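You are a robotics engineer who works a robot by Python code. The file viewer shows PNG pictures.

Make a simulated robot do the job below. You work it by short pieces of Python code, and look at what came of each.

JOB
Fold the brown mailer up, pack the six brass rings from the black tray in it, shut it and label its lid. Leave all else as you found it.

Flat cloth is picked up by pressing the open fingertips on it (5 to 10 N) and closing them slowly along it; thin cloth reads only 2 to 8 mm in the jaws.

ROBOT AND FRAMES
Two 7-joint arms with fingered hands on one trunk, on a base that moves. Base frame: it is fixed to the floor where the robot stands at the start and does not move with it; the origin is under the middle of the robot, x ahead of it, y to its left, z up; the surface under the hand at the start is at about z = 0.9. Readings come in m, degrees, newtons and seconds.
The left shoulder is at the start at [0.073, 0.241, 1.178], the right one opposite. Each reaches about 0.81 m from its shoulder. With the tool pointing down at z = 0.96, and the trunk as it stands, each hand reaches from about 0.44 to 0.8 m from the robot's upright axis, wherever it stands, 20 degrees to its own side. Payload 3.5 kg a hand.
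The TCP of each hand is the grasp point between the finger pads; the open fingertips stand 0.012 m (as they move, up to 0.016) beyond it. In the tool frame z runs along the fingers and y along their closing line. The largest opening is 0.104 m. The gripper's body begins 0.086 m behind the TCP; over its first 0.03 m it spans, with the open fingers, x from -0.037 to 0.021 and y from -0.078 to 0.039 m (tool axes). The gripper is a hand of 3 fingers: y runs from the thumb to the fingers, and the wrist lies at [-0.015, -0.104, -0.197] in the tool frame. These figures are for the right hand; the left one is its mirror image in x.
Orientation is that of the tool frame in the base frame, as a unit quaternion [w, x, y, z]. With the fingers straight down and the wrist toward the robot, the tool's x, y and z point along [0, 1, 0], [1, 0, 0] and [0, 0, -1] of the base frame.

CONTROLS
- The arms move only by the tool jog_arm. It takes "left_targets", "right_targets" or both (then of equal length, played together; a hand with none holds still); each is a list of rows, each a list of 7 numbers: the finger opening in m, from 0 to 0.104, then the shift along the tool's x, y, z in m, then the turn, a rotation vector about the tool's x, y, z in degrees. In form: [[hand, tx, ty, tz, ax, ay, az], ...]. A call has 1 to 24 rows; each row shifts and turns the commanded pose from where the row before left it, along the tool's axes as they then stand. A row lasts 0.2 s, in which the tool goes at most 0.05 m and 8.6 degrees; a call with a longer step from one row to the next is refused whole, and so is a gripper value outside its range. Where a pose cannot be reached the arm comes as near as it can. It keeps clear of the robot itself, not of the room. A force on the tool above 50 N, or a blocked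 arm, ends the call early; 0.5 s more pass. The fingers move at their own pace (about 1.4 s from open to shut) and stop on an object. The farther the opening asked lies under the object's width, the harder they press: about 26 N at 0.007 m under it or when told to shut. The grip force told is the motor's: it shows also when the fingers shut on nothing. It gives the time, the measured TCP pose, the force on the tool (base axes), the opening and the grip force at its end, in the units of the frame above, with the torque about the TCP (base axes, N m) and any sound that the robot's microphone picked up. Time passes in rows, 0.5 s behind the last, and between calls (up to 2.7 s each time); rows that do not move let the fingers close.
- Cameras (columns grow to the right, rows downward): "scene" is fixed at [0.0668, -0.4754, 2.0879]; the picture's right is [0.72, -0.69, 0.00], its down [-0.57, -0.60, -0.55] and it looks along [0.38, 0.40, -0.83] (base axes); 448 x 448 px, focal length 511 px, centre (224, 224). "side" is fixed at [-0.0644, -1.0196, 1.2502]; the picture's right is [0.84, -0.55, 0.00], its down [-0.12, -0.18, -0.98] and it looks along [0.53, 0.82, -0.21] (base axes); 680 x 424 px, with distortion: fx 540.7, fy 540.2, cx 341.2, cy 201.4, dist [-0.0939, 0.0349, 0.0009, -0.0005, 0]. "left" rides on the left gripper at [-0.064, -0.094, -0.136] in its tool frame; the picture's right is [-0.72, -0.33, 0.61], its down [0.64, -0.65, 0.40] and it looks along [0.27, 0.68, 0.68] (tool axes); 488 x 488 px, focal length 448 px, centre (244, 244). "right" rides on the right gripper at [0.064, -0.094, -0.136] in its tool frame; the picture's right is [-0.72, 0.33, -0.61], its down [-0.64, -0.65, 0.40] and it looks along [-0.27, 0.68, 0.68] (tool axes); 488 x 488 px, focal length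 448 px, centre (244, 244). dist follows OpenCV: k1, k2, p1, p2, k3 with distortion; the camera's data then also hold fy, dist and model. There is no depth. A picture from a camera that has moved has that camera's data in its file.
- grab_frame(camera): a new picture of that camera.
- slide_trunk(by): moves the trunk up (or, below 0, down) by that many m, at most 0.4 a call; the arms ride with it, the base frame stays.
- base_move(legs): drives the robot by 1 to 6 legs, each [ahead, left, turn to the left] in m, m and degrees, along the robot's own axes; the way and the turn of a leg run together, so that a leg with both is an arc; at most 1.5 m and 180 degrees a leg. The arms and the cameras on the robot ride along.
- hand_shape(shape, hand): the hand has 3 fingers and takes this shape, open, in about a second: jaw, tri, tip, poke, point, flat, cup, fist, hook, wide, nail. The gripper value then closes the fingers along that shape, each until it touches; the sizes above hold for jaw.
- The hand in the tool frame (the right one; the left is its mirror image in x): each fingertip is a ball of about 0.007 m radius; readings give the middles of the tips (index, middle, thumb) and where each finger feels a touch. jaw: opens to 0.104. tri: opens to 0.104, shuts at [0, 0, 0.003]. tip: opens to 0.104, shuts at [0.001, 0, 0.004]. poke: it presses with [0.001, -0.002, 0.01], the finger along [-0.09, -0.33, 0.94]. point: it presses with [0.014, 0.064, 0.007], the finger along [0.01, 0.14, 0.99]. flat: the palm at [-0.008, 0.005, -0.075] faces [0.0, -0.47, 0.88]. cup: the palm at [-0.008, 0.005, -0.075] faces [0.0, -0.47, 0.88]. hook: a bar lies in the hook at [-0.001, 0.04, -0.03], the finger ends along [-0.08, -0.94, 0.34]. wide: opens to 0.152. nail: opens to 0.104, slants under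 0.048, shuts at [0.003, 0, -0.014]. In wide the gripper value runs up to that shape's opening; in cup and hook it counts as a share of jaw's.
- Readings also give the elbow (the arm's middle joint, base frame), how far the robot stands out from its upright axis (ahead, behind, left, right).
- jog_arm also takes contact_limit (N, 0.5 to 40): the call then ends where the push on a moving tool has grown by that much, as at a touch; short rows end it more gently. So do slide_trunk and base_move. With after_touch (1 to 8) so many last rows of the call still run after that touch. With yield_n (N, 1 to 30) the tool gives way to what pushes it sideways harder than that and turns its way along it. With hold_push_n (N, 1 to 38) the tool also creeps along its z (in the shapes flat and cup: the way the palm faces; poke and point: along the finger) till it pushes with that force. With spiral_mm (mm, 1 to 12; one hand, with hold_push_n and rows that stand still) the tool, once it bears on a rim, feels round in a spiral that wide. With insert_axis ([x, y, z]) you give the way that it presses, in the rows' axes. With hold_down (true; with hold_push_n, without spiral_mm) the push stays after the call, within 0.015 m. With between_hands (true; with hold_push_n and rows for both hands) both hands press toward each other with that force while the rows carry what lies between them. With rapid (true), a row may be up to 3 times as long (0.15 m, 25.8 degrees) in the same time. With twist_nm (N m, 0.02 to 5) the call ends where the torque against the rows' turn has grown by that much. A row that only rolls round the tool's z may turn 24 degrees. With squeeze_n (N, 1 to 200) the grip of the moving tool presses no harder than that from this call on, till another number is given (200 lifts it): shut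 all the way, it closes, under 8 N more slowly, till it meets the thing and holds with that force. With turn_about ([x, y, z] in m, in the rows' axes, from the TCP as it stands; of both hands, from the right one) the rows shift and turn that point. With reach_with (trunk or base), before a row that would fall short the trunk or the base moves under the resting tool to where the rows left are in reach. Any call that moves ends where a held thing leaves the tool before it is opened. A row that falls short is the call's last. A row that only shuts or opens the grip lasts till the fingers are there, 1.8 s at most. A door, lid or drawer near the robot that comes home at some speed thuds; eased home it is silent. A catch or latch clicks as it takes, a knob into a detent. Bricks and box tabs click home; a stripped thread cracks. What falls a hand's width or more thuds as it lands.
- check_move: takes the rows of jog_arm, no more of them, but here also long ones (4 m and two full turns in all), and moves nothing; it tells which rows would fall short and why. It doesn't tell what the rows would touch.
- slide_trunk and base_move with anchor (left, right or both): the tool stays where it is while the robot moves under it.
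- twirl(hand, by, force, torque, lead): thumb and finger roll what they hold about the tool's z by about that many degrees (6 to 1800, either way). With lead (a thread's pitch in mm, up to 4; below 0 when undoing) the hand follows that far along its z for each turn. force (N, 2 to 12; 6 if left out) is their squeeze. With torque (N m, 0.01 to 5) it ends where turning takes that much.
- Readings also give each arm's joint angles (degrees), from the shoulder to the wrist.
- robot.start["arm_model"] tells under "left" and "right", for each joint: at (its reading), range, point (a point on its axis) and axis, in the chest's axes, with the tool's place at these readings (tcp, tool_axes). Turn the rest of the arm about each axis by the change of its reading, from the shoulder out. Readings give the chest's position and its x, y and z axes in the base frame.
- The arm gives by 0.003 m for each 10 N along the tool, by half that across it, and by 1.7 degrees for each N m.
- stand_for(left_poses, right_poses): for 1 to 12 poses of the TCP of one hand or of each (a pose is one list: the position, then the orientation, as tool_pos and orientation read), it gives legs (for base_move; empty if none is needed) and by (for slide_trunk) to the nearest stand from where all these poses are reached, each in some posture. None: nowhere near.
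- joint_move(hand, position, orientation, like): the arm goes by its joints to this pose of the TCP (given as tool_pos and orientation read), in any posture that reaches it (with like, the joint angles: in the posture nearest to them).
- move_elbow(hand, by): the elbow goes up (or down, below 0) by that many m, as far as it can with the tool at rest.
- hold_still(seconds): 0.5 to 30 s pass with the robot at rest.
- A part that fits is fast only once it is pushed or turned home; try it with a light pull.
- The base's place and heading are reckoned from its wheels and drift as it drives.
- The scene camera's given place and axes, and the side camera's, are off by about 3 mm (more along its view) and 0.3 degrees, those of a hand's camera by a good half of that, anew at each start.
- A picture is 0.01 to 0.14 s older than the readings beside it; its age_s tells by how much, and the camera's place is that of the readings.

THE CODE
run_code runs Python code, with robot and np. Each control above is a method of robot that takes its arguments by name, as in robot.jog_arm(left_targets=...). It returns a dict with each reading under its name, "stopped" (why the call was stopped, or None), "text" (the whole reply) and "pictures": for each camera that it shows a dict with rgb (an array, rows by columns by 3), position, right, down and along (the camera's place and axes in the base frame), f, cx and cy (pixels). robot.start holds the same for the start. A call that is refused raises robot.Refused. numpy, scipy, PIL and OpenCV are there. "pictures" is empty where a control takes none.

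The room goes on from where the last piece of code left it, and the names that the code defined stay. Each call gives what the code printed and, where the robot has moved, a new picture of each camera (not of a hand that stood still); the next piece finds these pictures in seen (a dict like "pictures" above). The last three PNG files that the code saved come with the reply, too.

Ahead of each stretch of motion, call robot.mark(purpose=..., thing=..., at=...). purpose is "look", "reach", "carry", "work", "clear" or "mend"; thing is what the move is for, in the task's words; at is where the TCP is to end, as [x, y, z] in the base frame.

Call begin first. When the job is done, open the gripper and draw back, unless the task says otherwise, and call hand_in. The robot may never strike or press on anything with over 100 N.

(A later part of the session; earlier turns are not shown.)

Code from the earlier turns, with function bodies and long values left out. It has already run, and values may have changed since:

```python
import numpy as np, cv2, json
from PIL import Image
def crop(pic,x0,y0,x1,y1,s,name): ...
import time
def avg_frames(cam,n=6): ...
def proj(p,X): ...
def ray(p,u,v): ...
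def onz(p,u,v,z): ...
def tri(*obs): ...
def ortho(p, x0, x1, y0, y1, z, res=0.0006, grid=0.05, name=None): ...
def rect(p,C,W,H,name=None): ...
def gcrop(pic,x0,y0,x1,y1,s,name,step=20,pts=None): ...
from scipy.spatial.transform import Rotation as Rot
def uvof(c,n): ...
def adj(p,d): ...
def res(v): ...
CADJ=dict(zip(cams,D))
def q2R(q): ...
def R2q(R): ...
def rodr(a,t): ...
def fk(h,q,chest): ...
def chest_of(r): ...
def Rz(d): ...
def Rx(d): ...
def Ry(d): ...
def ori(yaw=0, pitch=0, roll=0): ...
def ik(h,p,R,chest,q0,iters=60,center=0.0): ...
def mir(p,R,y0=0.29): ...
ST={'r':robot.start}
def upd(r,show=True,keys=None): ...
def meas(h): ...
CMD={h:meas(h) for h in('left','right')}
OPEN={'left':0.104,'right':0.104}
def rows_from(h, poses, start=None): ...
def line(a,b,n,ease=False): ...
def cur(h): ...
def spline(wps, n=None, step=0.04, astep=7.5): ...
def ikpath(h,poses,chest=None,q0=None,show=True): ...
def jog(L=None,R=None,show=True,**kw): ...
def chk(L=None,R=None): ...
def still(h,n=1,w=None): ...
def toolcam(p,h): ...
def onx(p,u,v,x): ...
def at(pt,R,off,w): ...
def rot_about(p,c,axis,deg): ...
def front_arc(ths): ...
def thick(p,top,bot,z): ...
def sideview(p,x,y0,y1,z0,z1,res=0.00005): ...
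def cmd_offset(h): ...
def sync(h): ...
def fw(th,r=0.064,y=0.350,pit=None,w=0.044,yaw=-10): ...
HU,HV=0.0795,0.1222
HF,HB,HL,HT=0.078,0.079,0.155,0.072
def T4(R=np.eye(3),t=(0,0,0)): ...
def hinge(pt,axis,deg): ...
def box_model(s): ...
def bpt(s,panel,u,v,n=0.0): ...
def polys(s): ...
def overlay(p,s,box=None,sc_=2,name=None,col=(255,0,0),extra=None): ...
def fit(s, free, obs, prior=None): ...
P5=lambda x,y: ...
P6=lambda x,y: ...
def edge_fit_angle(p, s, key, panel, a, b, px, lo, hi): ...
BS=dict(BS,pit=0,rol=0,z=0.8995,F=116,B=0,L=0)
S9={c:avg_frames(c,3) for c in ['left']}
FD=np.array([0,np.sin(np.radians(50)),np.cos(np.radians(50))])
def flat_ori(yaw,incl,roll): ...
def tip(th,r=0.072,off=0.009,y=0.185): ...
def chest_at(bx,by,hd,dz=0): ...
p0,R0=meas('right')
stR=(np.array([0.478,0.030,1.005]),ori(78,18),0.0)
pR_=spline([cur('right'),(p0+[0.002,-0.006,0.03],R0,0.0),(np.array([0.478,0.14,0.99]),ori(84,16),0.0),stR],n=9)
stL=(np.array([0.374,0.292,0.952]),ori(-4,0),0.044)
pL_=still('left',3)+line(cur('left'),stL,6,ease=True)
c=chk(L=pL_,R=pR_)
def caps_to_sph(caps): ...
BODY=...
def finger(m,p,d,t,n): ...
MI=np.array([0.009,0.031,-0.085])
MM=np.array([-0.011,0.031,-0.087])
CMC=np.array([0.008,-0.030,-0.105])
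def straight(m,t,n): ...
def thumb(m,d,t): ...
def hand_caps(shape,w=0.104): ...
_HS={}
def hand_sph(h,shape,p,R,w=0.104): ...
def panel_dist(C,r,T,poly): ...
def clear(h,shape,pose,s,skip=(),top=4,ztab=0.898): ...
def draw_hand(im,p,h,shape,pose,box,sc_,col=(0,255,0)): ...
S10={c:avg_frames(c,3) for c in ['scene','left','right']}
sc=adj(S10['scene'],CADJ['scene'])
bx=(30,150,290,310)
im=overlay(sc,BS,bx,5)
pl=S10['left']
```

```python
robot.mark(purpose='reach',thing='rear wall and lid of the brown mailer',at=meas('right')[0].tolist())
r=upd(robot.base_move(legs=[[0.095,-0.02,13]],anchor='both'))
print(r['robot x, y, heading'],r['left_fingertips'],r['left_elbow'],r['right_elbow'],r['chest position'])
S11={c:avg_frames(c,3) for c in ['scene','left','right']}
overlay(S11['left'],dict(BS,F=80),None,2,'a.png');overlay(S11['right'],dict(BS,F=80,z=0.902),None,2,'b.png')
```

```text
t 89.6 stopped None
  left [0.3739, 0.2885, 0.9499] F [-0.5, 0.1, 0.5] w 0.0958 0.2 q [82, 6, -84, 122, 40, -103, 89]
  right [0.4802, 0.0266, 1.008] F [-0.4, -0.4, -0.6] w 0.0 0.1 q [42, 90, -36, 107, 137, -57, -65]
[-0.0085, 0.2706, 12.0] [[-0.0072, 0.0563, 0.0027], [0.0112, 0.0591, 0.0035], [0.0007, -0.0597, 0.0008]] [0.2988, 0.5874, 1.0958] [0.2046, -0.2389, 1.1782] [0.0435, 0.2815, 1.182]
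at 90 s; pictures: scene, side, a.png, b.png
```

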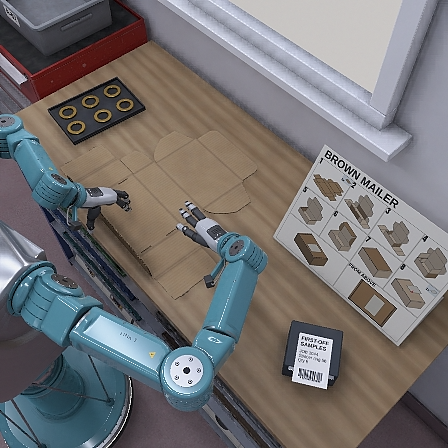

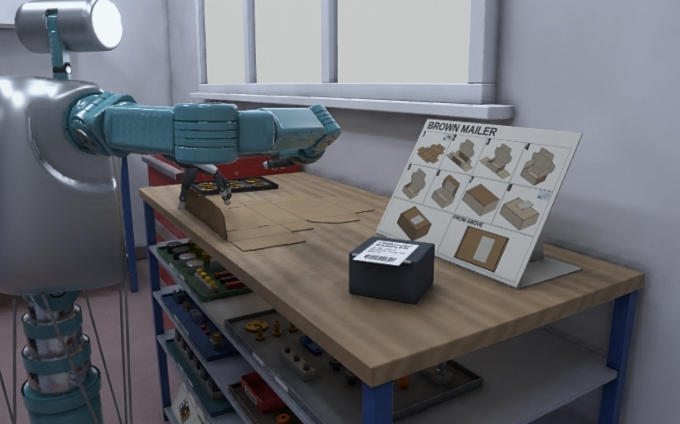

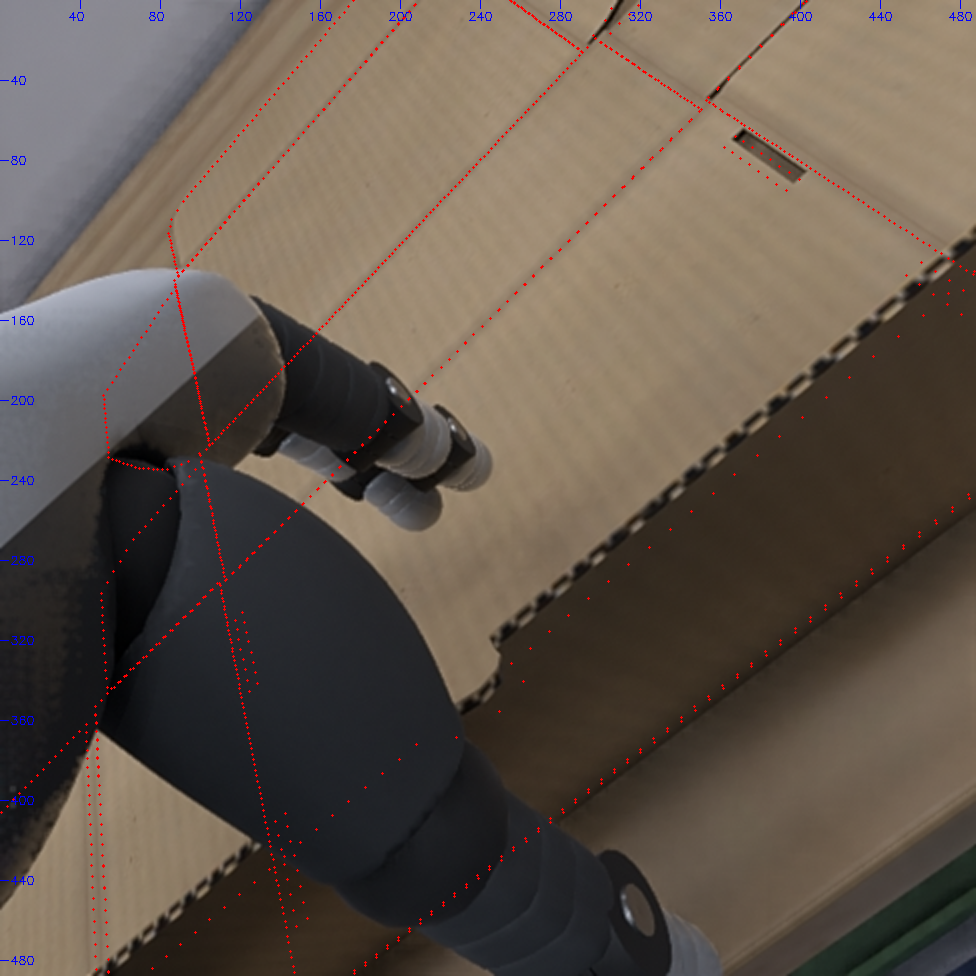

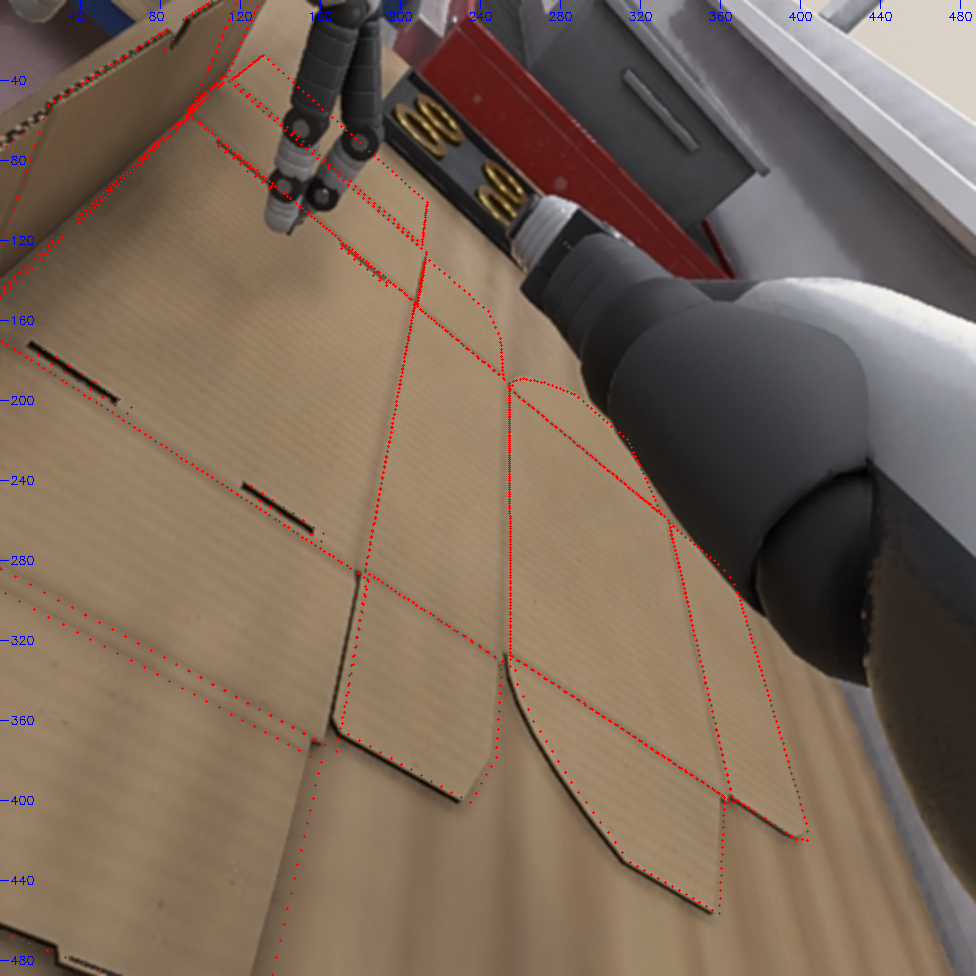

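```python
BS['F']=82
from scipy.optimize import minimize
FI=np.array([0.0123,0.0966,-0.0249]); FM=np.array([-0.0112,0.1063,-0.0188])
def plate_local(s,X):
    T=box_model(s)['B'][0]; Q=(X-T[:3,3])@T[:3,:3]; return Q-[HU,0,-0.00125]   # r, v, n
def plan_back(s0,ths,rT,Rinit,q0):
    ch=chest_of(ST['r']); out=[]; Rp_=Rinit; q=np.array(q0,float)
    for th,rt in zip(ths,rT):
        s=dict(s0,B=th); M=box_model(s); Tb=M['B'][0]
        def pose(x):
            R=Rot.from_rotvec(x[3:]).as_matrix()@Rp_
            t=(Tb@np.array([HU+rt+x[0]*0.02,-0.097+x[1]*0.02,-0.0095+x[2]*0.02,1]))[:3]
            return t-R@FI,R
        def cost(x):
            p,R=pose(x); C,r,n=hand_sph('right','flat',p,R); c=0
            tipm=np.char.endswith(n,'3')&~np.char.startswith(n,'th')
            for k in('B','L','eBR','dR','oR','iR'):
                d,z,ins=panel_dist(C,r,*M[k])
                if k in('B','L','eBR','dR'): d=np.where(ins&(z>0),-z-r,d)
                mg=np.where(tipm,0,np.where(np.char.startswith(n,'i')|np.char.startswith(n,'m'),0.002,0.010))
                c+=(np.minimum(d-mg,0)**2).sum()*1e6*0.3
            mg=np.where(r>0.012,0.018,np.where(tipm,0.002,0.005))
            c+=(np.minimum(C[:,2]-r-0.8995-mg,0)**2).sum()*1e6
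            c+=(x[0]*20/8)**2+(x[1]*20/4)**2+(x[2]*20/1)**2+(np.degrees(np.linalg.norm(x[3:]))/9)**2
            w=p+R@[-0.015,-0.104,-0.197]; c+=(max(w[0]-0.615,0)/0.008)**2+(max(w[2]-1.13,0)/0.02)**2
            return c
        so=minimize(cost,np.zeros(6),method='Powell',options=dict(maxiter=6,xtol=1e-2,ftol=1e-3))
        p,R=pose(so.x); Rp_=R; q,e,m,pts=ik('right',p,R,ch,q,60,0.2)
        d=R@FD; print(th,'cost %.1f'%so.fun,'idx',np.round(plate_local(s,p+R@FI),3),'mid',np.round(plate_local(s,p+R@FM),3),'dir',np.round(d,2),'x',np.round(R[:,0],2),'m',round(m),np.round(q).astype(int),'wr',np.round(pts[5],2),clear('right','flat',(p,R,0.104),s,top=4))
        out.append((p,R,0.104))
    return out
SB=dict(BS,x=0.432,z=0.902)
ths=[14,22,32,45,60,75,90,105,120,130,138]
t0=time.time()
PB=plan_back(SB,ths,[0.080,0.078,0.074,0.070,0.066,0.065,0.065,0.065,0.065,0.065,0.065],flat_ori(90,15,0),[50,45,-25,60,105,-85,-90]); print(time.time()-t0)
```

```text
14 cost 200.8 idx [ 0.099 -0.129 -0.01 ] mid [ 0.118 -0.123 -0.026] dir [ 0.11  0.92 -0.37] x [-0.9   0.25  0.35] m 31 [ 50  44 -27  57 106 -84 -61] wr [ 0.6  -0.1   1.01] [(-8, 'dR', 'i2'), (-1, 'table', 'm3'), (7, 'eBR', 'th3'), (11, 'L', 'i3')]
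22 cost 89.2 idx [ 0.095 -0.123 -0.012] mid [ 0.109 -0.118 -0.033] dir [ 0.15  0.95 -0.27] x [-0.8   0.27  0.53] m 30 [ 43  42 -19  60 109 -85 -51] wr [ 0.58 -0.1   0.98] [(-4, 'dR', 'i2'), (6, 'table', 'm3'), (8, 'L', 'i3'), (10, 'eBR', 'th3')]
32 cost 27.9 idx [ 0.076 -0.112 -0.01 ] mid [ 0.079 -0.104 -0.035] dir [-0.03  0.97 -0.25] x [-0.64  0.18  0.75] m 20 [ 51  41 -30  51 116 -95 -43] wr [ 0.6  -0.09  0.98] [(-1, 'dR', 'i2'), (1, 'B', 'i3'), (1, 'eBR', 'i2'), (2, 'L', 'i3')]
45 cost 4.4 idx [ 0.07  -0.099 -0.009] mid [ 0.063 -0.089 -0.033] dir [-0.15  0.97 -0.21] x [-0.5   0.11  0.86] m 13 [  56   38  -36   44  121 -102  -38] wr [ 0.62 -0.08  0.98] [(1, 'B', 'i2'), (1, 'L', 'i2'), (2, 'dR', 'i2'), (2, 'eBR', 'i2')]
60 cost 0.6 idx [ 0.066 -0.098 -0.009] mid [ 0.053 -0.089 -0.029] dir [-0.15  0.96 -0.24] x [-0.53  0.13  0.84] m 17 [ 52  43 -35  57 122 -98 -33] wr [ 0.6  -0.07  1.  ] [(0, 'B', 'i3'), (2, 'eBR', 'i2'), (4, 'L', 'i2'), (4, 'dR', 'i2')]
75 cost 2.3 idx [ 0.063 -0.098 -0.008] mid [ 0.048 -0.09  -0.028] dir [-0.08  0.95 -0.29] x [-0.66  0.17  0.73] m 25 [ 44  48 -29  73 119 -90 -33] wr [ 0.57 -0.07  1.02] [(0, 'B', 'i3'), (1, 'eBR', 'i2'), (6, 'L', 'i2'), (6, 'dR', 'i2')]
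90 cost 3.5 idx [ 0.06  -0.098 -0.008] mid [ 0.045 -0.091 -0.028] dir [ 0.    0.94 -0.33] x [-0.8   0.2   0.56] m 33 [ 35  52 -22  86 114 -82 -37] wr [ 0.54 -0.07  1.04] [(0, 'B', 'i3'), (1, 'eBR', 'i2'), (7, 'L', 'i2'), (7, 'dR', 'i2')]
105 cost 4.2 idx [ 0.06  -0.1   -0.009] mid [ 0.043 -0.093 -0.027] dir [ 0.1   0.95 -0.3 ] x [-0.88  0.22  0.43] m 40 [ 23  51 -10  96 110 -75 -41] wr [ 0.5  -0.07  1.03] [(0, 'B', 'i3'), (1, 'eBR', 'i2'), (8, 'L', 'i2'), (8, 'dR', 'i2')]
120 cost 10.4 idx [ 0.074 -0.105 -0.009] mid [ 0.057 -0.097 -0.026] dir [ 0.14  0.98 -0.13] x [-0.95  0.17  0.27] m 40 [ 12  44   3 100 110 -75 -54] wr [ 0.47 -0.08  1.  ] [(0, 'B', 'i2'), (1, 'dR', 'i2'), (1, 'eBR', 'i2'), (2, 'L', 'i3')]
130 cost 6.2 idx [ 0.072 -0.1   -0.009] mid [ 0.055 -0.092 -0.028] dir [ 0.18  0.97 -0.14] x [-0.98  0.19  0.03] m 39 [  7  42   6 105 104 -70 -64] wr [ 0.45 -0.08  1.  ] [(0, 'B', 'i2'), (1, 'eBR', 'i2'), (2, 'L', 'i2'), (2, 'dR', 'i2')]
138 cost 3.5 idx [ 0.067 -0.099 -0.009] mid [ 0.051 -0.091 -0.028] dir [ 0.21  0.96 -0.17] x [-0.97  0.18 -0.16] m 35 [  5  41   7 109 100 -67 -72] wr [ 0.43 -0.07  1.  ] [(1, 'B', 'i3'), (1, 'eBR', 'i2'), (4, 'L', 'i2'), (5, 'dR', 'i2')]
4.8489460945129395
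at 90 s; pictures: none, as the robot has not moved
```

```python
def plan_back2(s0,ths,rT,inits,q0):
    ch=chest_of(ST['r']); out=[]; q=np.array(q0,float)
    for th,rt,Rn in zip(ths,rT,inits):
        s=dict(s0,B=th); Tb=box_model(s)['B'][0]
        def pose(x):
            R=Rot.from_rotvec(x[3:6]*0.2).as_matrix()@Rn
            t=(Tb@np.array([HU+rt+x[0]*0.01,-0.099+x[1]*0.01,-0.0097+x[2]*0.01,1]))[:3]
            return t-R@FI,R,dict(s,eBR=abs(x[6])*10,dR=abs(x[7])*10)
        def cost(x):
            p,R,s2=pose(x); M=box_model(s2); C,r,n=hand_sph('right','flat',p,R); c=0
            for k in('B','L','eBR','dR','oR','iR'):
                d,z,ins=panel_dist(C,r,*M[k])
                if k in('B','L','eBR','dR'): d=np.where(ins&(z>0),-z-r,d)
                c+=(np.minimum(d-np.where(r>0.012,0.004,0),0)**2).sum()*1e6*0.5
            c+=(np.minimum(C[:,2]-r-0.8995-np.where(r>0.02,0.015,0.003),0)**2).sum()*1e6
            c+=(x[0]*10/6)**2+(x[1]*10/3)**2+(x[2]*10/0.7)**2+(np.degrees(np.linalg.norm(x[3:6]*0.2))/7)**2+(x[6]/1.0)**2+(x[7]/0.8)**2
            return c
        so=minimize(cost,np.r_[np.zeros(6),1.5,0.8],method='L-BFGS-B',options=dict(maxiter=60,eps=1e-3))
        p,R,s2=pose(so.x); q,e,m,pts=ik('right',p,R,ch,q,60,0.2)
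        d=R@FD; print(th,'c %.1f'%so.fun,'ear %.0f dust %.0f'%(s2['eBR'],s2['dR']),'idx',np.round(plate_local(s,p+R@FI),3),'mid',np.round(plate_local(s,p+R@FM),3),'dir',np.round(d,2),'x',np.round(R[:,0],2),'m',round(m),np.round(q).astype(int),'wr',np.round(pts[5],2),clear('right','flat',(p,R,0.104),s2,top=3))
        out.append((p,R,0.104))
    return out
ths=[16,24,34,46,60,75,90,105,120,130,138]
inits=[flat_ori(y,i,ro) for y,i,ro in zip([87,88,89,90,91,92,93,94,95,95,95],[9,10,12,14,16,18,20,21,22,22,22],[8,16,26,36,46,56,64,72,78,82,85])]
t0=time.time()
PB=plan_back2(SB,ths,[0.078,0.075,0.072,0.068,0.066,0.065,0.065,0.065,0.065,0.065,0.065],inits,[50,45,-25,60,105,-85,-90]); print(time.time()-t0)
```

```text
16 c 18.5 ear 12 dust 18 idx [ 0.082 -0.106 -0.009] mid [ 0.102 -0.09  -0.016] dir [-0.11  0.96 -0.25] x [-0.99 -0.12 -0.02] m 20 [  65   30  -28   25  101  -95 -105] wr [ 0.64 -0.08  0.98] [(-1, 'L', 'i3'), (-1, 'dR', 'i2'), (0, 'B', 'i2')]
24 c 13.3 ear 6 dust 13 idx [ 0.079 -0.103 -0.009] mid [ 0.097 -0.085 -0.015] dir [-0.21  0.95 -0.24] x [-0.96 -0.24 -0.13] m 16 [  68   28  -25   22   97  -99 -114] wr [ 0.65 -0.07  1.  ] [(-1, 'dR', 'i2'), (0, 'B', 'i2'), (0, 'L', 'i3')]
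34 c 8.0 ear 1 dust 8 idx [ 0.076 -0.101 -0.009] mid [ 0.094 -0.082 -0.014] dir [-0.22  0.95 -0.22] x [-0.91 -0.28 -0.3 ] m 11 [  73   26  -26   13   97 -100 -127] wr [ 0.66 -0.06  1.  ] [(-1, 'B', 'i2'), (-1, 'L', 'i2'), (-1, 'dR', 'i2')]
46 c 3.4 ear 1 dust 1 idx [ 0.069 -0.1   -0.009] mid [ 0.087 -0.081 -0.012] dir [-0.19  0.96 -0.22] x [-0.81 -0.28 -0.51] m 24 [  57   34  -23   48  106  -91 -122] wr [ 0.63 -0.06  1.02] [(-1, 'B', 'i2'), (0, 'dR', 'i1'), (0, 'eBR', 'i2')]
60 c 1.3 ear 0 dust 0 idx [ 0.066 -0.099 -0.009] mid [ 0.085 -0.082 -0.013] dir [-0.13  0.97 -0.21] x [-0.69 -0.24 -0.68] m 30 [  47   37  -14   65  105  -85 -124] wr [ 0.6  -0.07  1.03] [(0, 'B', 'i2'), (0, 'eBR', 'i2'), (3, 'L', 'i2')]
75 c 0.3 ear 0 dust 0 idx [ 0.065 -0.099 -0.009] mid [ 0.083 -0.081 -0.014] dir [-0.09  0.95 -0.29] x [-0.55 -0.29 -0.78] m 35 [  41   41  -12   80  103  -80 -124] wr [ 0.57 -0.06  1.06] [(0, 'B', 'i2'), (0, 'eBR', 'i2'), (2, 'dR', 'i1')]
90 c 0.0 ear 0 dust 0 idx [ 0.065 -0.099 -0.008] mid [ 0.082 -0.08  -0.015] dir [-0.05  0.94 -0.34] x [-0.42 -0.33 -0.84] m 39 [  36   43   -8   91  101  -76 -126] wr [ 0.54 -0.05  1.08] [(0, 'B', 'i3'), (0, 'eBR', 'th3'), (3, 'L', 'i2')]
105 c 0.0 ear 0 dust 0 idx [ 0.065 -0.099 -0.008] mid [ 0.081 -0.08  -0.016] dir [-0.07  0.93 -0.36] x [-0.28 -0.36 -0.89] m 39 [  32   43   -5   96  100  -76 -131] wr [ 0.52 -0.05  1.09] [(0, 'B', 'i3'), (1, 'eBR', 'th3'), (5, 'L', 'i2')]
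120 c 0.0 ear 0 dust 0 idx [ 0.065 -0.099 -0.008] mid [ 0.08  -0.079 -0.018] dir [-0.08  0.92 -0.37] x [-0.18 -0.38 -0.91] m 36 [  29   43   -3  101  100  -76 -136] wr [ 0.5  -0.05  1.09] [(0, 'B', 'i3'), (2, 'eBR', 'th3'), (7, 'L', 'i2')]
130 c 0.0 ear 0 dust 0 idx [ 0.065 -0.099 -0.008] mid [ 0.079 -0.08  -0.019] dir [-0.08  0.92 -0.37] x [-0.11 -0.38 -0.92] m 33 [  26   42    0  104  100  -76 -139] wr [ 0.49 -0.05  1.08] [(0, 'B', 'i3'), (1, 'eBR', 'th3'), (8, 'L', 'i2')]
138 c 0.0 ear 0 dust 0 idx [ 0.065 -0.099 -0.008] mid [ 0.078 -0.08  -0.02 ] dir [-0.08  0.92 -0.37] x [-0.05 -0.38 -0.92] m 30 [  23   41    2  106   99  -76 -142] wr [ 0.48 -0.05  1.08] [(0, 'B', 'i3'), (0, 'eBR', 'th3'), (8, 'L', 'i3')]
10.585710763931274
at 90 s; pictures: none, as the robot has not moved
```

```python
sync('left');sync('right')
tgt=(np.array([0.3645,0.2885,0.949]),ori(-3,3),0.0)
robot.mark(purpose='reach',thing='front wall of the brown mailer (pinch it)',at=tgt[0].tolist())
path=[(p,R,0.0) for p,R,w in line(cur('left'),tgt,3)]+[tgt]
r=jog(L=path,squeeze_n=15)
```

```text
t 93.6 stopped None
  left [0.3636, 0.2885, 0.9509] F [0.3, 0.6, 0.5] w 0.0709 0.1 q [87, 5, -90, 125, 40, -103, 96]
  right [0.4802, 0.0267, 1.0081] F [-0.4, -0.7, 0.4] w 0.0 0.1 q [42, 90, -36, 107, 137, -57, -65]
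  extra {"left joints allow a turn about the tool's z of": [250.0, -80.0]}
   left meas-cmd mm [-0.9  0.   1.9] deg [ 0.2  0.2 -0.2] tips [[-0.0056, 0.0553, 0.0034], [0.0109, 0.0388, 0.0041], [0.0005, -0.0361, 0.0029]]
at 94 s; pictures: scene, left, side
```

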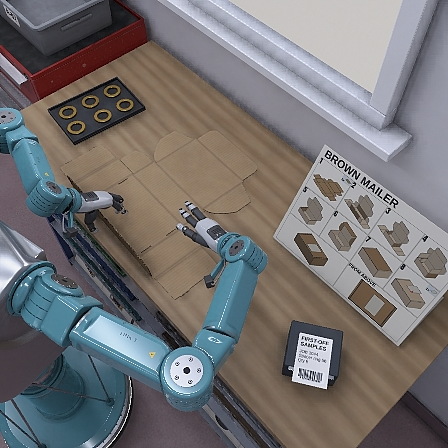

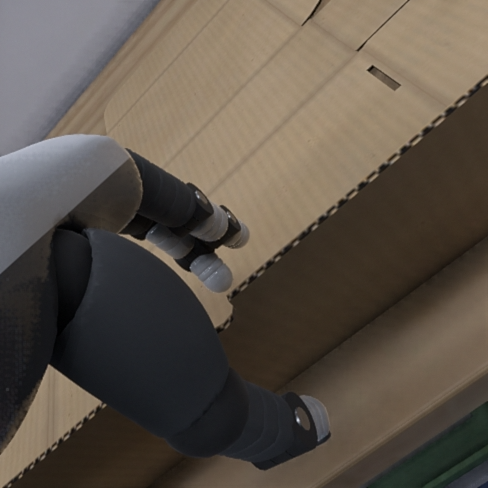

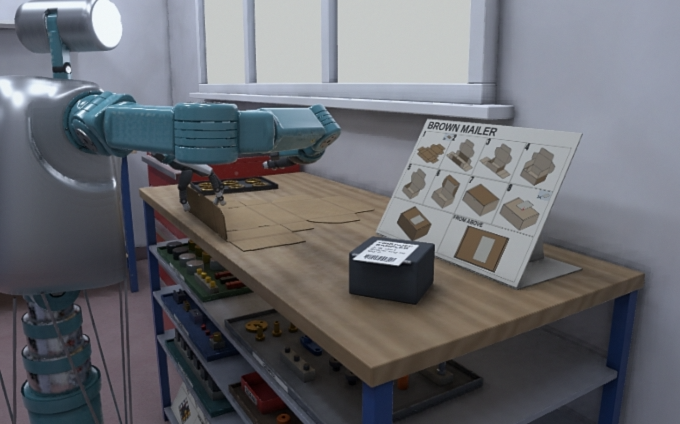

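```python
r=jog(L=still('left',3,0.0),squeeze_n=15)
print(r['left_fingertips'],r.get('left_touch'))
```

```text
t 96.8 stopped None
  left [0.3635, 0.2885, 0.9508] F [0.5, -0.6, -0.3] w 0.0302 0.0 q [87, 5, -90, 125, 40, -103, 96]
  right [0.4803, 0.0267, 1.0081] F [0.3, -0.3, -0.2] w 0.0 0.0 q [42, 90, -36, 107, 137, -57, -65]
  extra {'left_mean force': [0.18, -0.09, -0.07], 'right_mean force': [-0.15, 0.02, -0.01], "left joints allow a turn about the tool's z of": [250.0, -80.0]}
   left meas-cmd mm [-1.   0.   1.8] deg [ 0.2  0.2 -0.2] tips [[-0.0056, 0.0553, 0.0034], [0.0111, 0.0071, 0.0041], [-0.0005, -0.0111, 0.0032]]
[[-0.0056, 0.0553, 0.0034], [0.0111, 0.0071, 0.0041], [-0.0005, -0.0111, 0.0032]] None
at 97 s; pictures: scene, left, side
```

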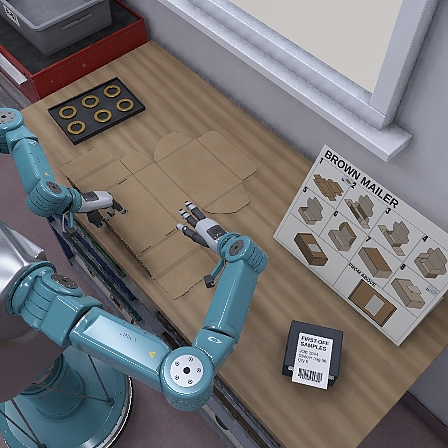

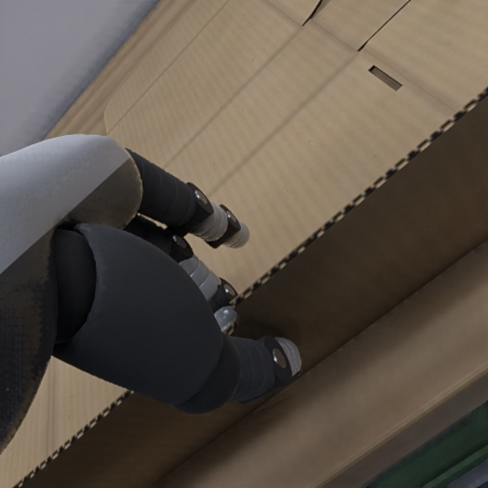

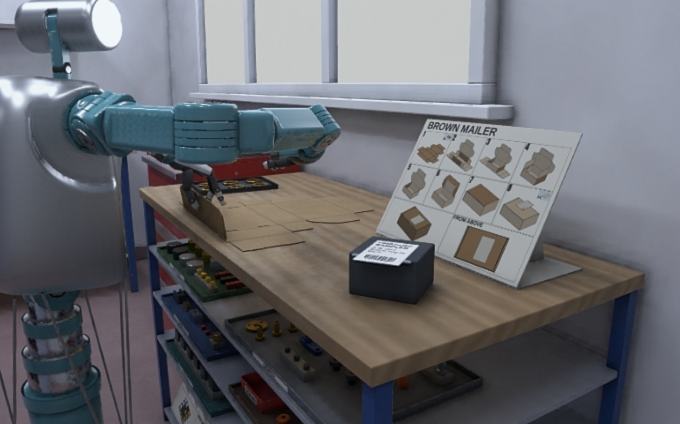

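```python
print(ST['r']['text'])
robot.mark(purpose='mend',thing='front wall of the brown mailer (pinch it)',at=CMD['left'][0].tolist())
r=jog(L=still('left',1,0.045),squeeze_n=200)
print(r['left_fingertips'],r.get('left_touch'))
```

```text
time_s: 96.8
left_tool_pos: [0.3635, 0.2885, 0.9508]
left_orientation: [0.017, 0.726, 0.687, 0.018]
left_wrist_force: [0.5, -0.6, -0.3]
left_mean force: [0.18, -0.09, -0.07]
left_torque: [0.03, -0.02, -0.02]
left_gripper_width: 0.0302
left_finger_force: 0.0
left_shape: jaw
left_fingertips: [[-0.0056, 0.0553, 0.0034], [0.0111, 0.0071, 0.0041], [-0.0005, -0.0111, 0.0032]]
left_joint angles: [86.6, 5.4, -89.7, 124.6, 40.1, -103.3, 96.5]
left_elbow: [0.2995, 0.5861, 1.1191]
right_tool_pos: [0.4803, 0.0267, 1.0081]
right_orientation: [0.015, 0.103, 0.983, 0.148]
right_wrist_force: [0.3, -0.3, -0.2]
right_mean force: [-0.15, 0.02, -0.01]
right_torque: [-0.04, 0.01, 0.01]
right_gripper_width: 0.0
right_finger_force: 0.0
right_shape: flat
right_fingertips: [[0.0119, 0.0935, -0.022], [-0.0112, 0.1063, -0.0188], [0.0406, 0.0567, -0.0469]]
right_joint angles: [42.3, 90.1, -36.3, 106.6, 136.8, -56.6, -65.3]
right_elbow: [0.2046, -0.2389, 1.1782]
left joints allow a turn about the tool's z of: [250.0, -80.0]
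trunk travel left (down, up): [-0.275, 0.479]
robot x, y, heading: [-0.0084, 0.2706, 12.0]
stands out: [0.486, 0.24, 0.305, 0.601]
chest position: [0.0434, 0.2814, 1.1824]
chest axes: [[0.9673, 0.2066, -0.1474], [-0.2088, 0.9779, 0.0], [0.1442, 0.0308, 0.9891]]
t 97.5 stopped None
  left [0.3636, 0.2886, 0.9508] F [0.2, 0.9, 0.1] w 0.0446 0.0 q [87, 5, -90, 125, 40, -103, 96]
  right [0.4803, 0.0267, 1.0081] F [0.3, -0.4, 0.4] w 0.0 0.1 q [42, 90, -36, 107, 137, -57, -65]
  extra {'left_mean force': [-0.05, 0.04, 0.07], 'right_mean force': [-0.18, -0.05, 0.03], "left joints allow a turn about the tool's z of": [250.0, -80.0]}
   left meas-cmd mm [-0.9  0.1  1.8] deg [ 0.2  0.2 -0.2] tips [[-0.0061, 0.0293, 0.0044], [0.0116, 0.0289, 0.0036], [0.0007, -0.032, 0.0029]]
[[-0.0061, 0.0293, 0.0044], [0.0116, 0.0289, 0.0036], [0.0007, -0.032, 0.0029]] None
at 98 s; pictures: scene, left, side
```

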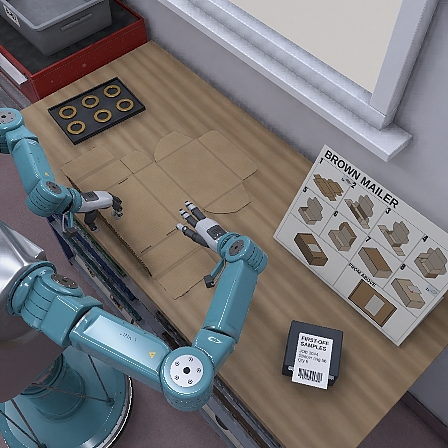

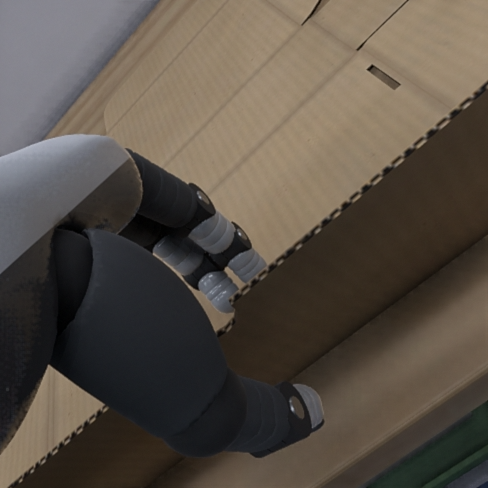

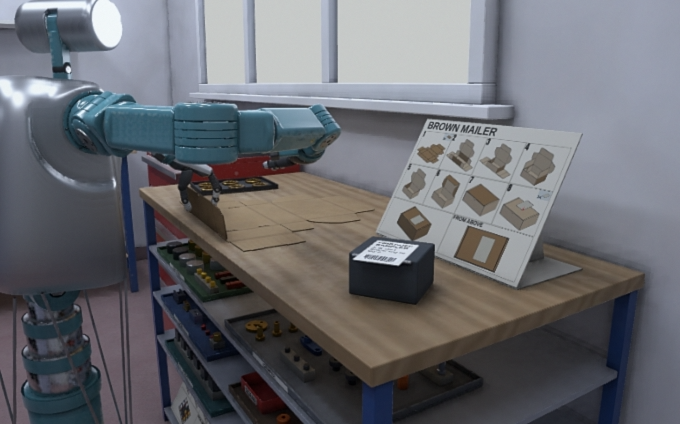

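```python
robot.mark(purpose='reach',thing='front wall of the brown mailer (pinch it)',at=CMD['left'][0].tolist())
r=jog(L=still('left',2,0.0))
print(r['left_fingertips'],r.get('left_touch'))
```

```text
t 99.8 stopped None
  left [0.3636, 0.2885, 0.9507] F [0.4, -0.3, 0.0] w 0.0004 26.6 q [87, 5, -90, 125, 40, -103, 96]
  right [0.4802, 0.0267, 1.0081] F [-0.3, 1.0, 0.1] w 0.0 0.0 q [42, 90, -36, 107, 137, -57, -65]
  extra {'left_mean force': [0.08, 0.08, 0.11], 'left_touch': [[-0.0053, -0.0013, 0.0045], [0.0106, -0.0017, 0.0031], [-0.0011, -0.0047, 0.002]], 'right_mean force': [0.01, 0.21, 0.17], "left joints allow a turn about the tool's z of": [250.0, -80.0]}
   left meas-cmd mm [-0.9  0.   1.7] deg [ 0.2  0.2 -0.2] tips [[-0.0061, 0.0023, 0.0036], [0.0115, 0.0024, 0.0039], [0.0, -0.0092, 0.0022]]
[[-0.0061, 0.0023, 0.0036], [0.0115, 0.0024, 0.0039], [0.0, -0.0092, 0.0022]] [[-0.0053, -0.0013, 0.0045], [0.0106, -0.0017, 0.0031], [-0.0011, -0.0047, 0.002]]
at 100 s; pictures: scene, left, side
```

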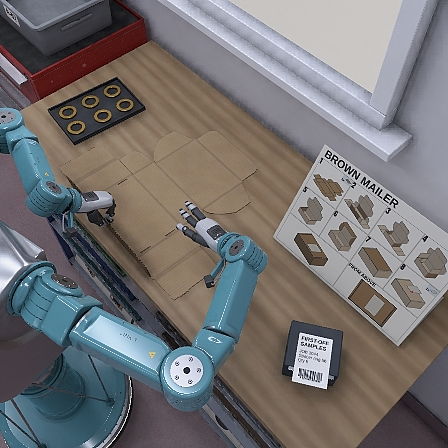

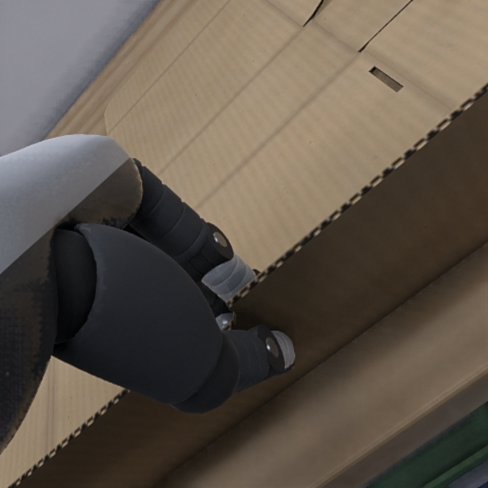

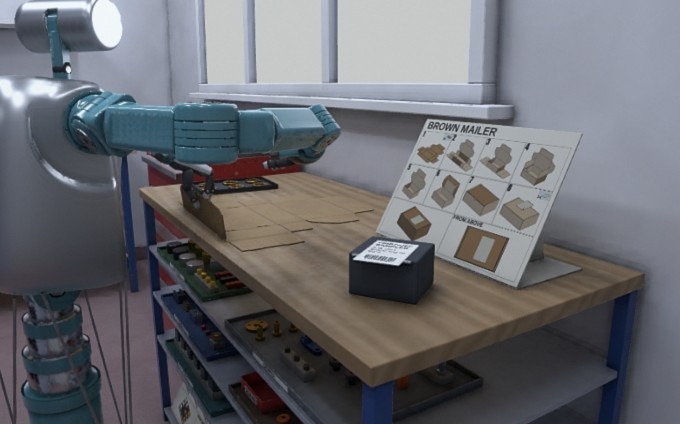

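```python
sync('left');sync('right')
Rin=flat_ori(87,11,3)
pre=at([0.585,0.058,0.922],Rin,FI,0.104)
print('pre: middle tip',pre[0]+Rin@FM,clear('right','flat',pre,dict(BS,z=0.902)))
upL=(np.array([0.372,0.2885,1.05]),ori(-3,-6),0.0)
N=12
pL_=still('left',2)+line(cur('left'),upL,N-2,ease=True)
pR_=spline([cur('right'),(pre[0]+[-0.03,0.01,0.06],flat_ori(84,15,0),0.104),pre],n=N)
for i in range(0,N,2):
    f=max(0,(pL_[i][0][2]-0.95))/0.10
    s=dict(BS,pit=19*f,z=0.902+0.072*f,x=0.45-0.003*f,B=5*f,L=5*f)
    print(i,clear('right','flat',pR_[i],s,top=2))
c=chk(L=pL_,R=pR_); _=ikpath('right',pR_[::3])
if 'every row' in c['text']:
    robot.mark(purpose='carry',thing='brown mailer (raise it by the front wall to get under the lid)',at=upL[0].tolist())
    r=jog(L=pL_+pL_[-1:]*2,R=pR_+pR_[-1:]*2)
```

```text
pre: middle tip [0.609  0.0684 0.9226] [(8, 'table', 'cam'), (28, 'eBR', 'i3'), (37, 'iR', 'th3'), (52, 'dR', 'm3')]
0 [(140, 'eBR', 'm3'), (140, 'oR', 'm3')]
2 [(119, 'eBR', 'm3'), (120, 'oR', 'm3')]
4 [(91, 'eBR', 'm3'), (93, 'iR', 'th3')]
6 [(59, 'iR', 'th3'), (62, 'eBR', 'i3')]
8 [(33, 'iR', 'th3'), (35, 'eBR', 'i3')]
10 [(21, 'eBR', 'i3'), (25, 'table', 'th1')]
every row is in reach
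[0.493 0.022 0.998] err 0.000 m 29 [ 38  86 -31 102 135 -60 -67] [ 0.21 -0.23  1.16]
[0.529 0.009 0.964] err 0.000 m 39 [ 34  69 -19  87 125 -73 -71] [ 0.24 -0.21  1.09]
[ 0.559 -0.002  0.926] err 0.000 m 30 [ 40  57 -16  69 117 -85 -79] [ 0.27 -0.17  1.05]
[ 0.584 -0.011  0.885] err 0.000 m 22 [ 49  48 -19  47 112 -93 -95] [ 0.31 -0.13  1.04]
t 103.1 stopped None
  left [0.3715, 0.289, 1.0498] F [-0.7, -0.2, -0.3] w 0.0004 26.3 q [108, 6, -82, 116, 71, -97, 93]
  right [0.5983, -0.0141, 0.8563] F [0.1, -0.6, -0.4] w 0.0 0.0 q [65, 44, -44, 19, 125, -96, -114]
  extra {'left_mean force': [0.15, -0.04, -0.21], 'left_touch': [[-0.006, -0.0017, 0.0036], [0.0093, -0.0009, 0.0031], [0.0001, -0.0038, 0.0024]], 'right_mean force': [0.11, 0.07, -0.07], "left joints allow a turn about the tool's z of": [200.0, -110.0], "right joints allow a turn about the tool's z of": [70.0, 0.0]}
   left meas-cmd mm [-0.5  0.5 -0.2] deg [ 0.  -0.3  0.2] tips [[-0.0061, 0.0023, 0.0036], [0.0094, 0.0041, 0.0033], [0.0, -0.0092, 0.0022]]
   right meas-cmd mm [0.6 0.9 2.2] deg [-0.3 -0.2 -0.2] tips [[0.0117, 0.0943, -0.0221], [-0.0112, 0.1063, -0.0188], [0.0406, 0.0567, -0.0469]]
at 103 s; pictures: scene, right, left, side
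```

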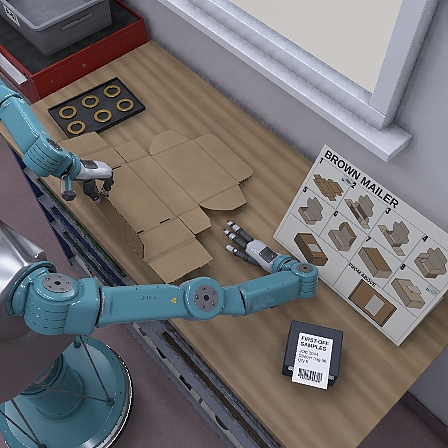

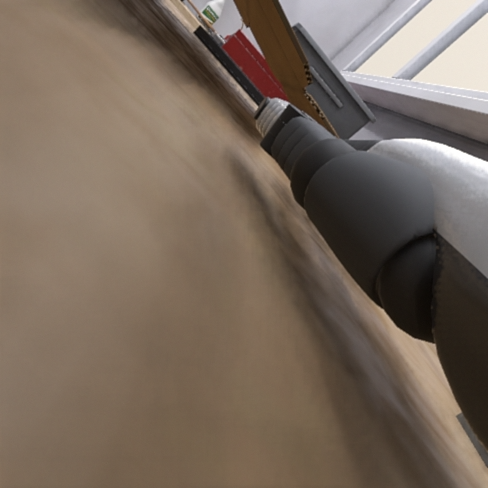

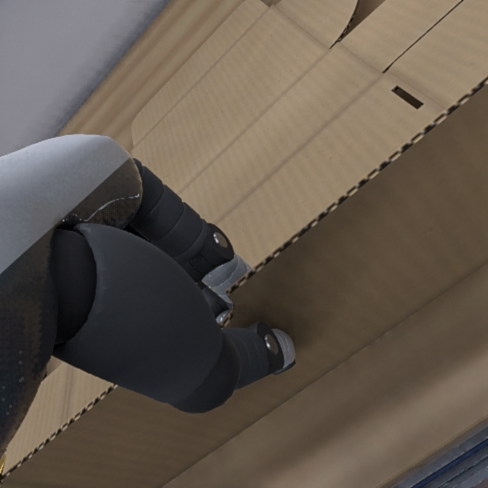

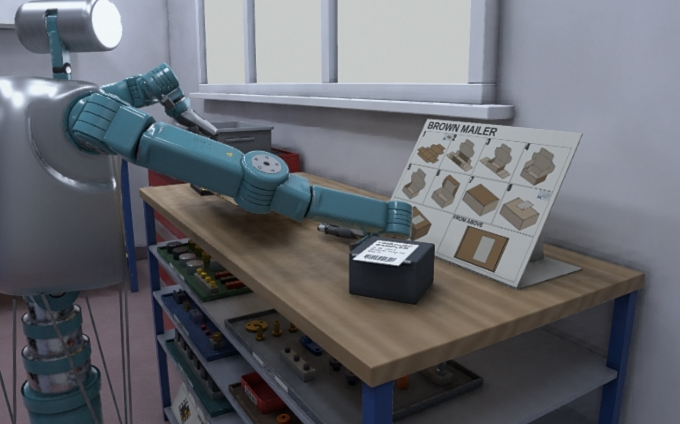

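```python
S12={c:avg_frames(c,4) for c in ['scene','left','right','side']}
sc=adj(S12['scene'],CADJ['scene'])
s=dict(BS,pit=15,z=0.979,x=0.447,B=2,L=2,T=1,F=75)
overlay(sc,s,(40,110,300,310),5,'a.png')
gcrop(S12['right'],170,0,400,170,5,'b.png')
overlay(S12['left'],s,None,2,'c.png')
```

```text
at 103 s; pictures: a.png, b.png, c.png
```

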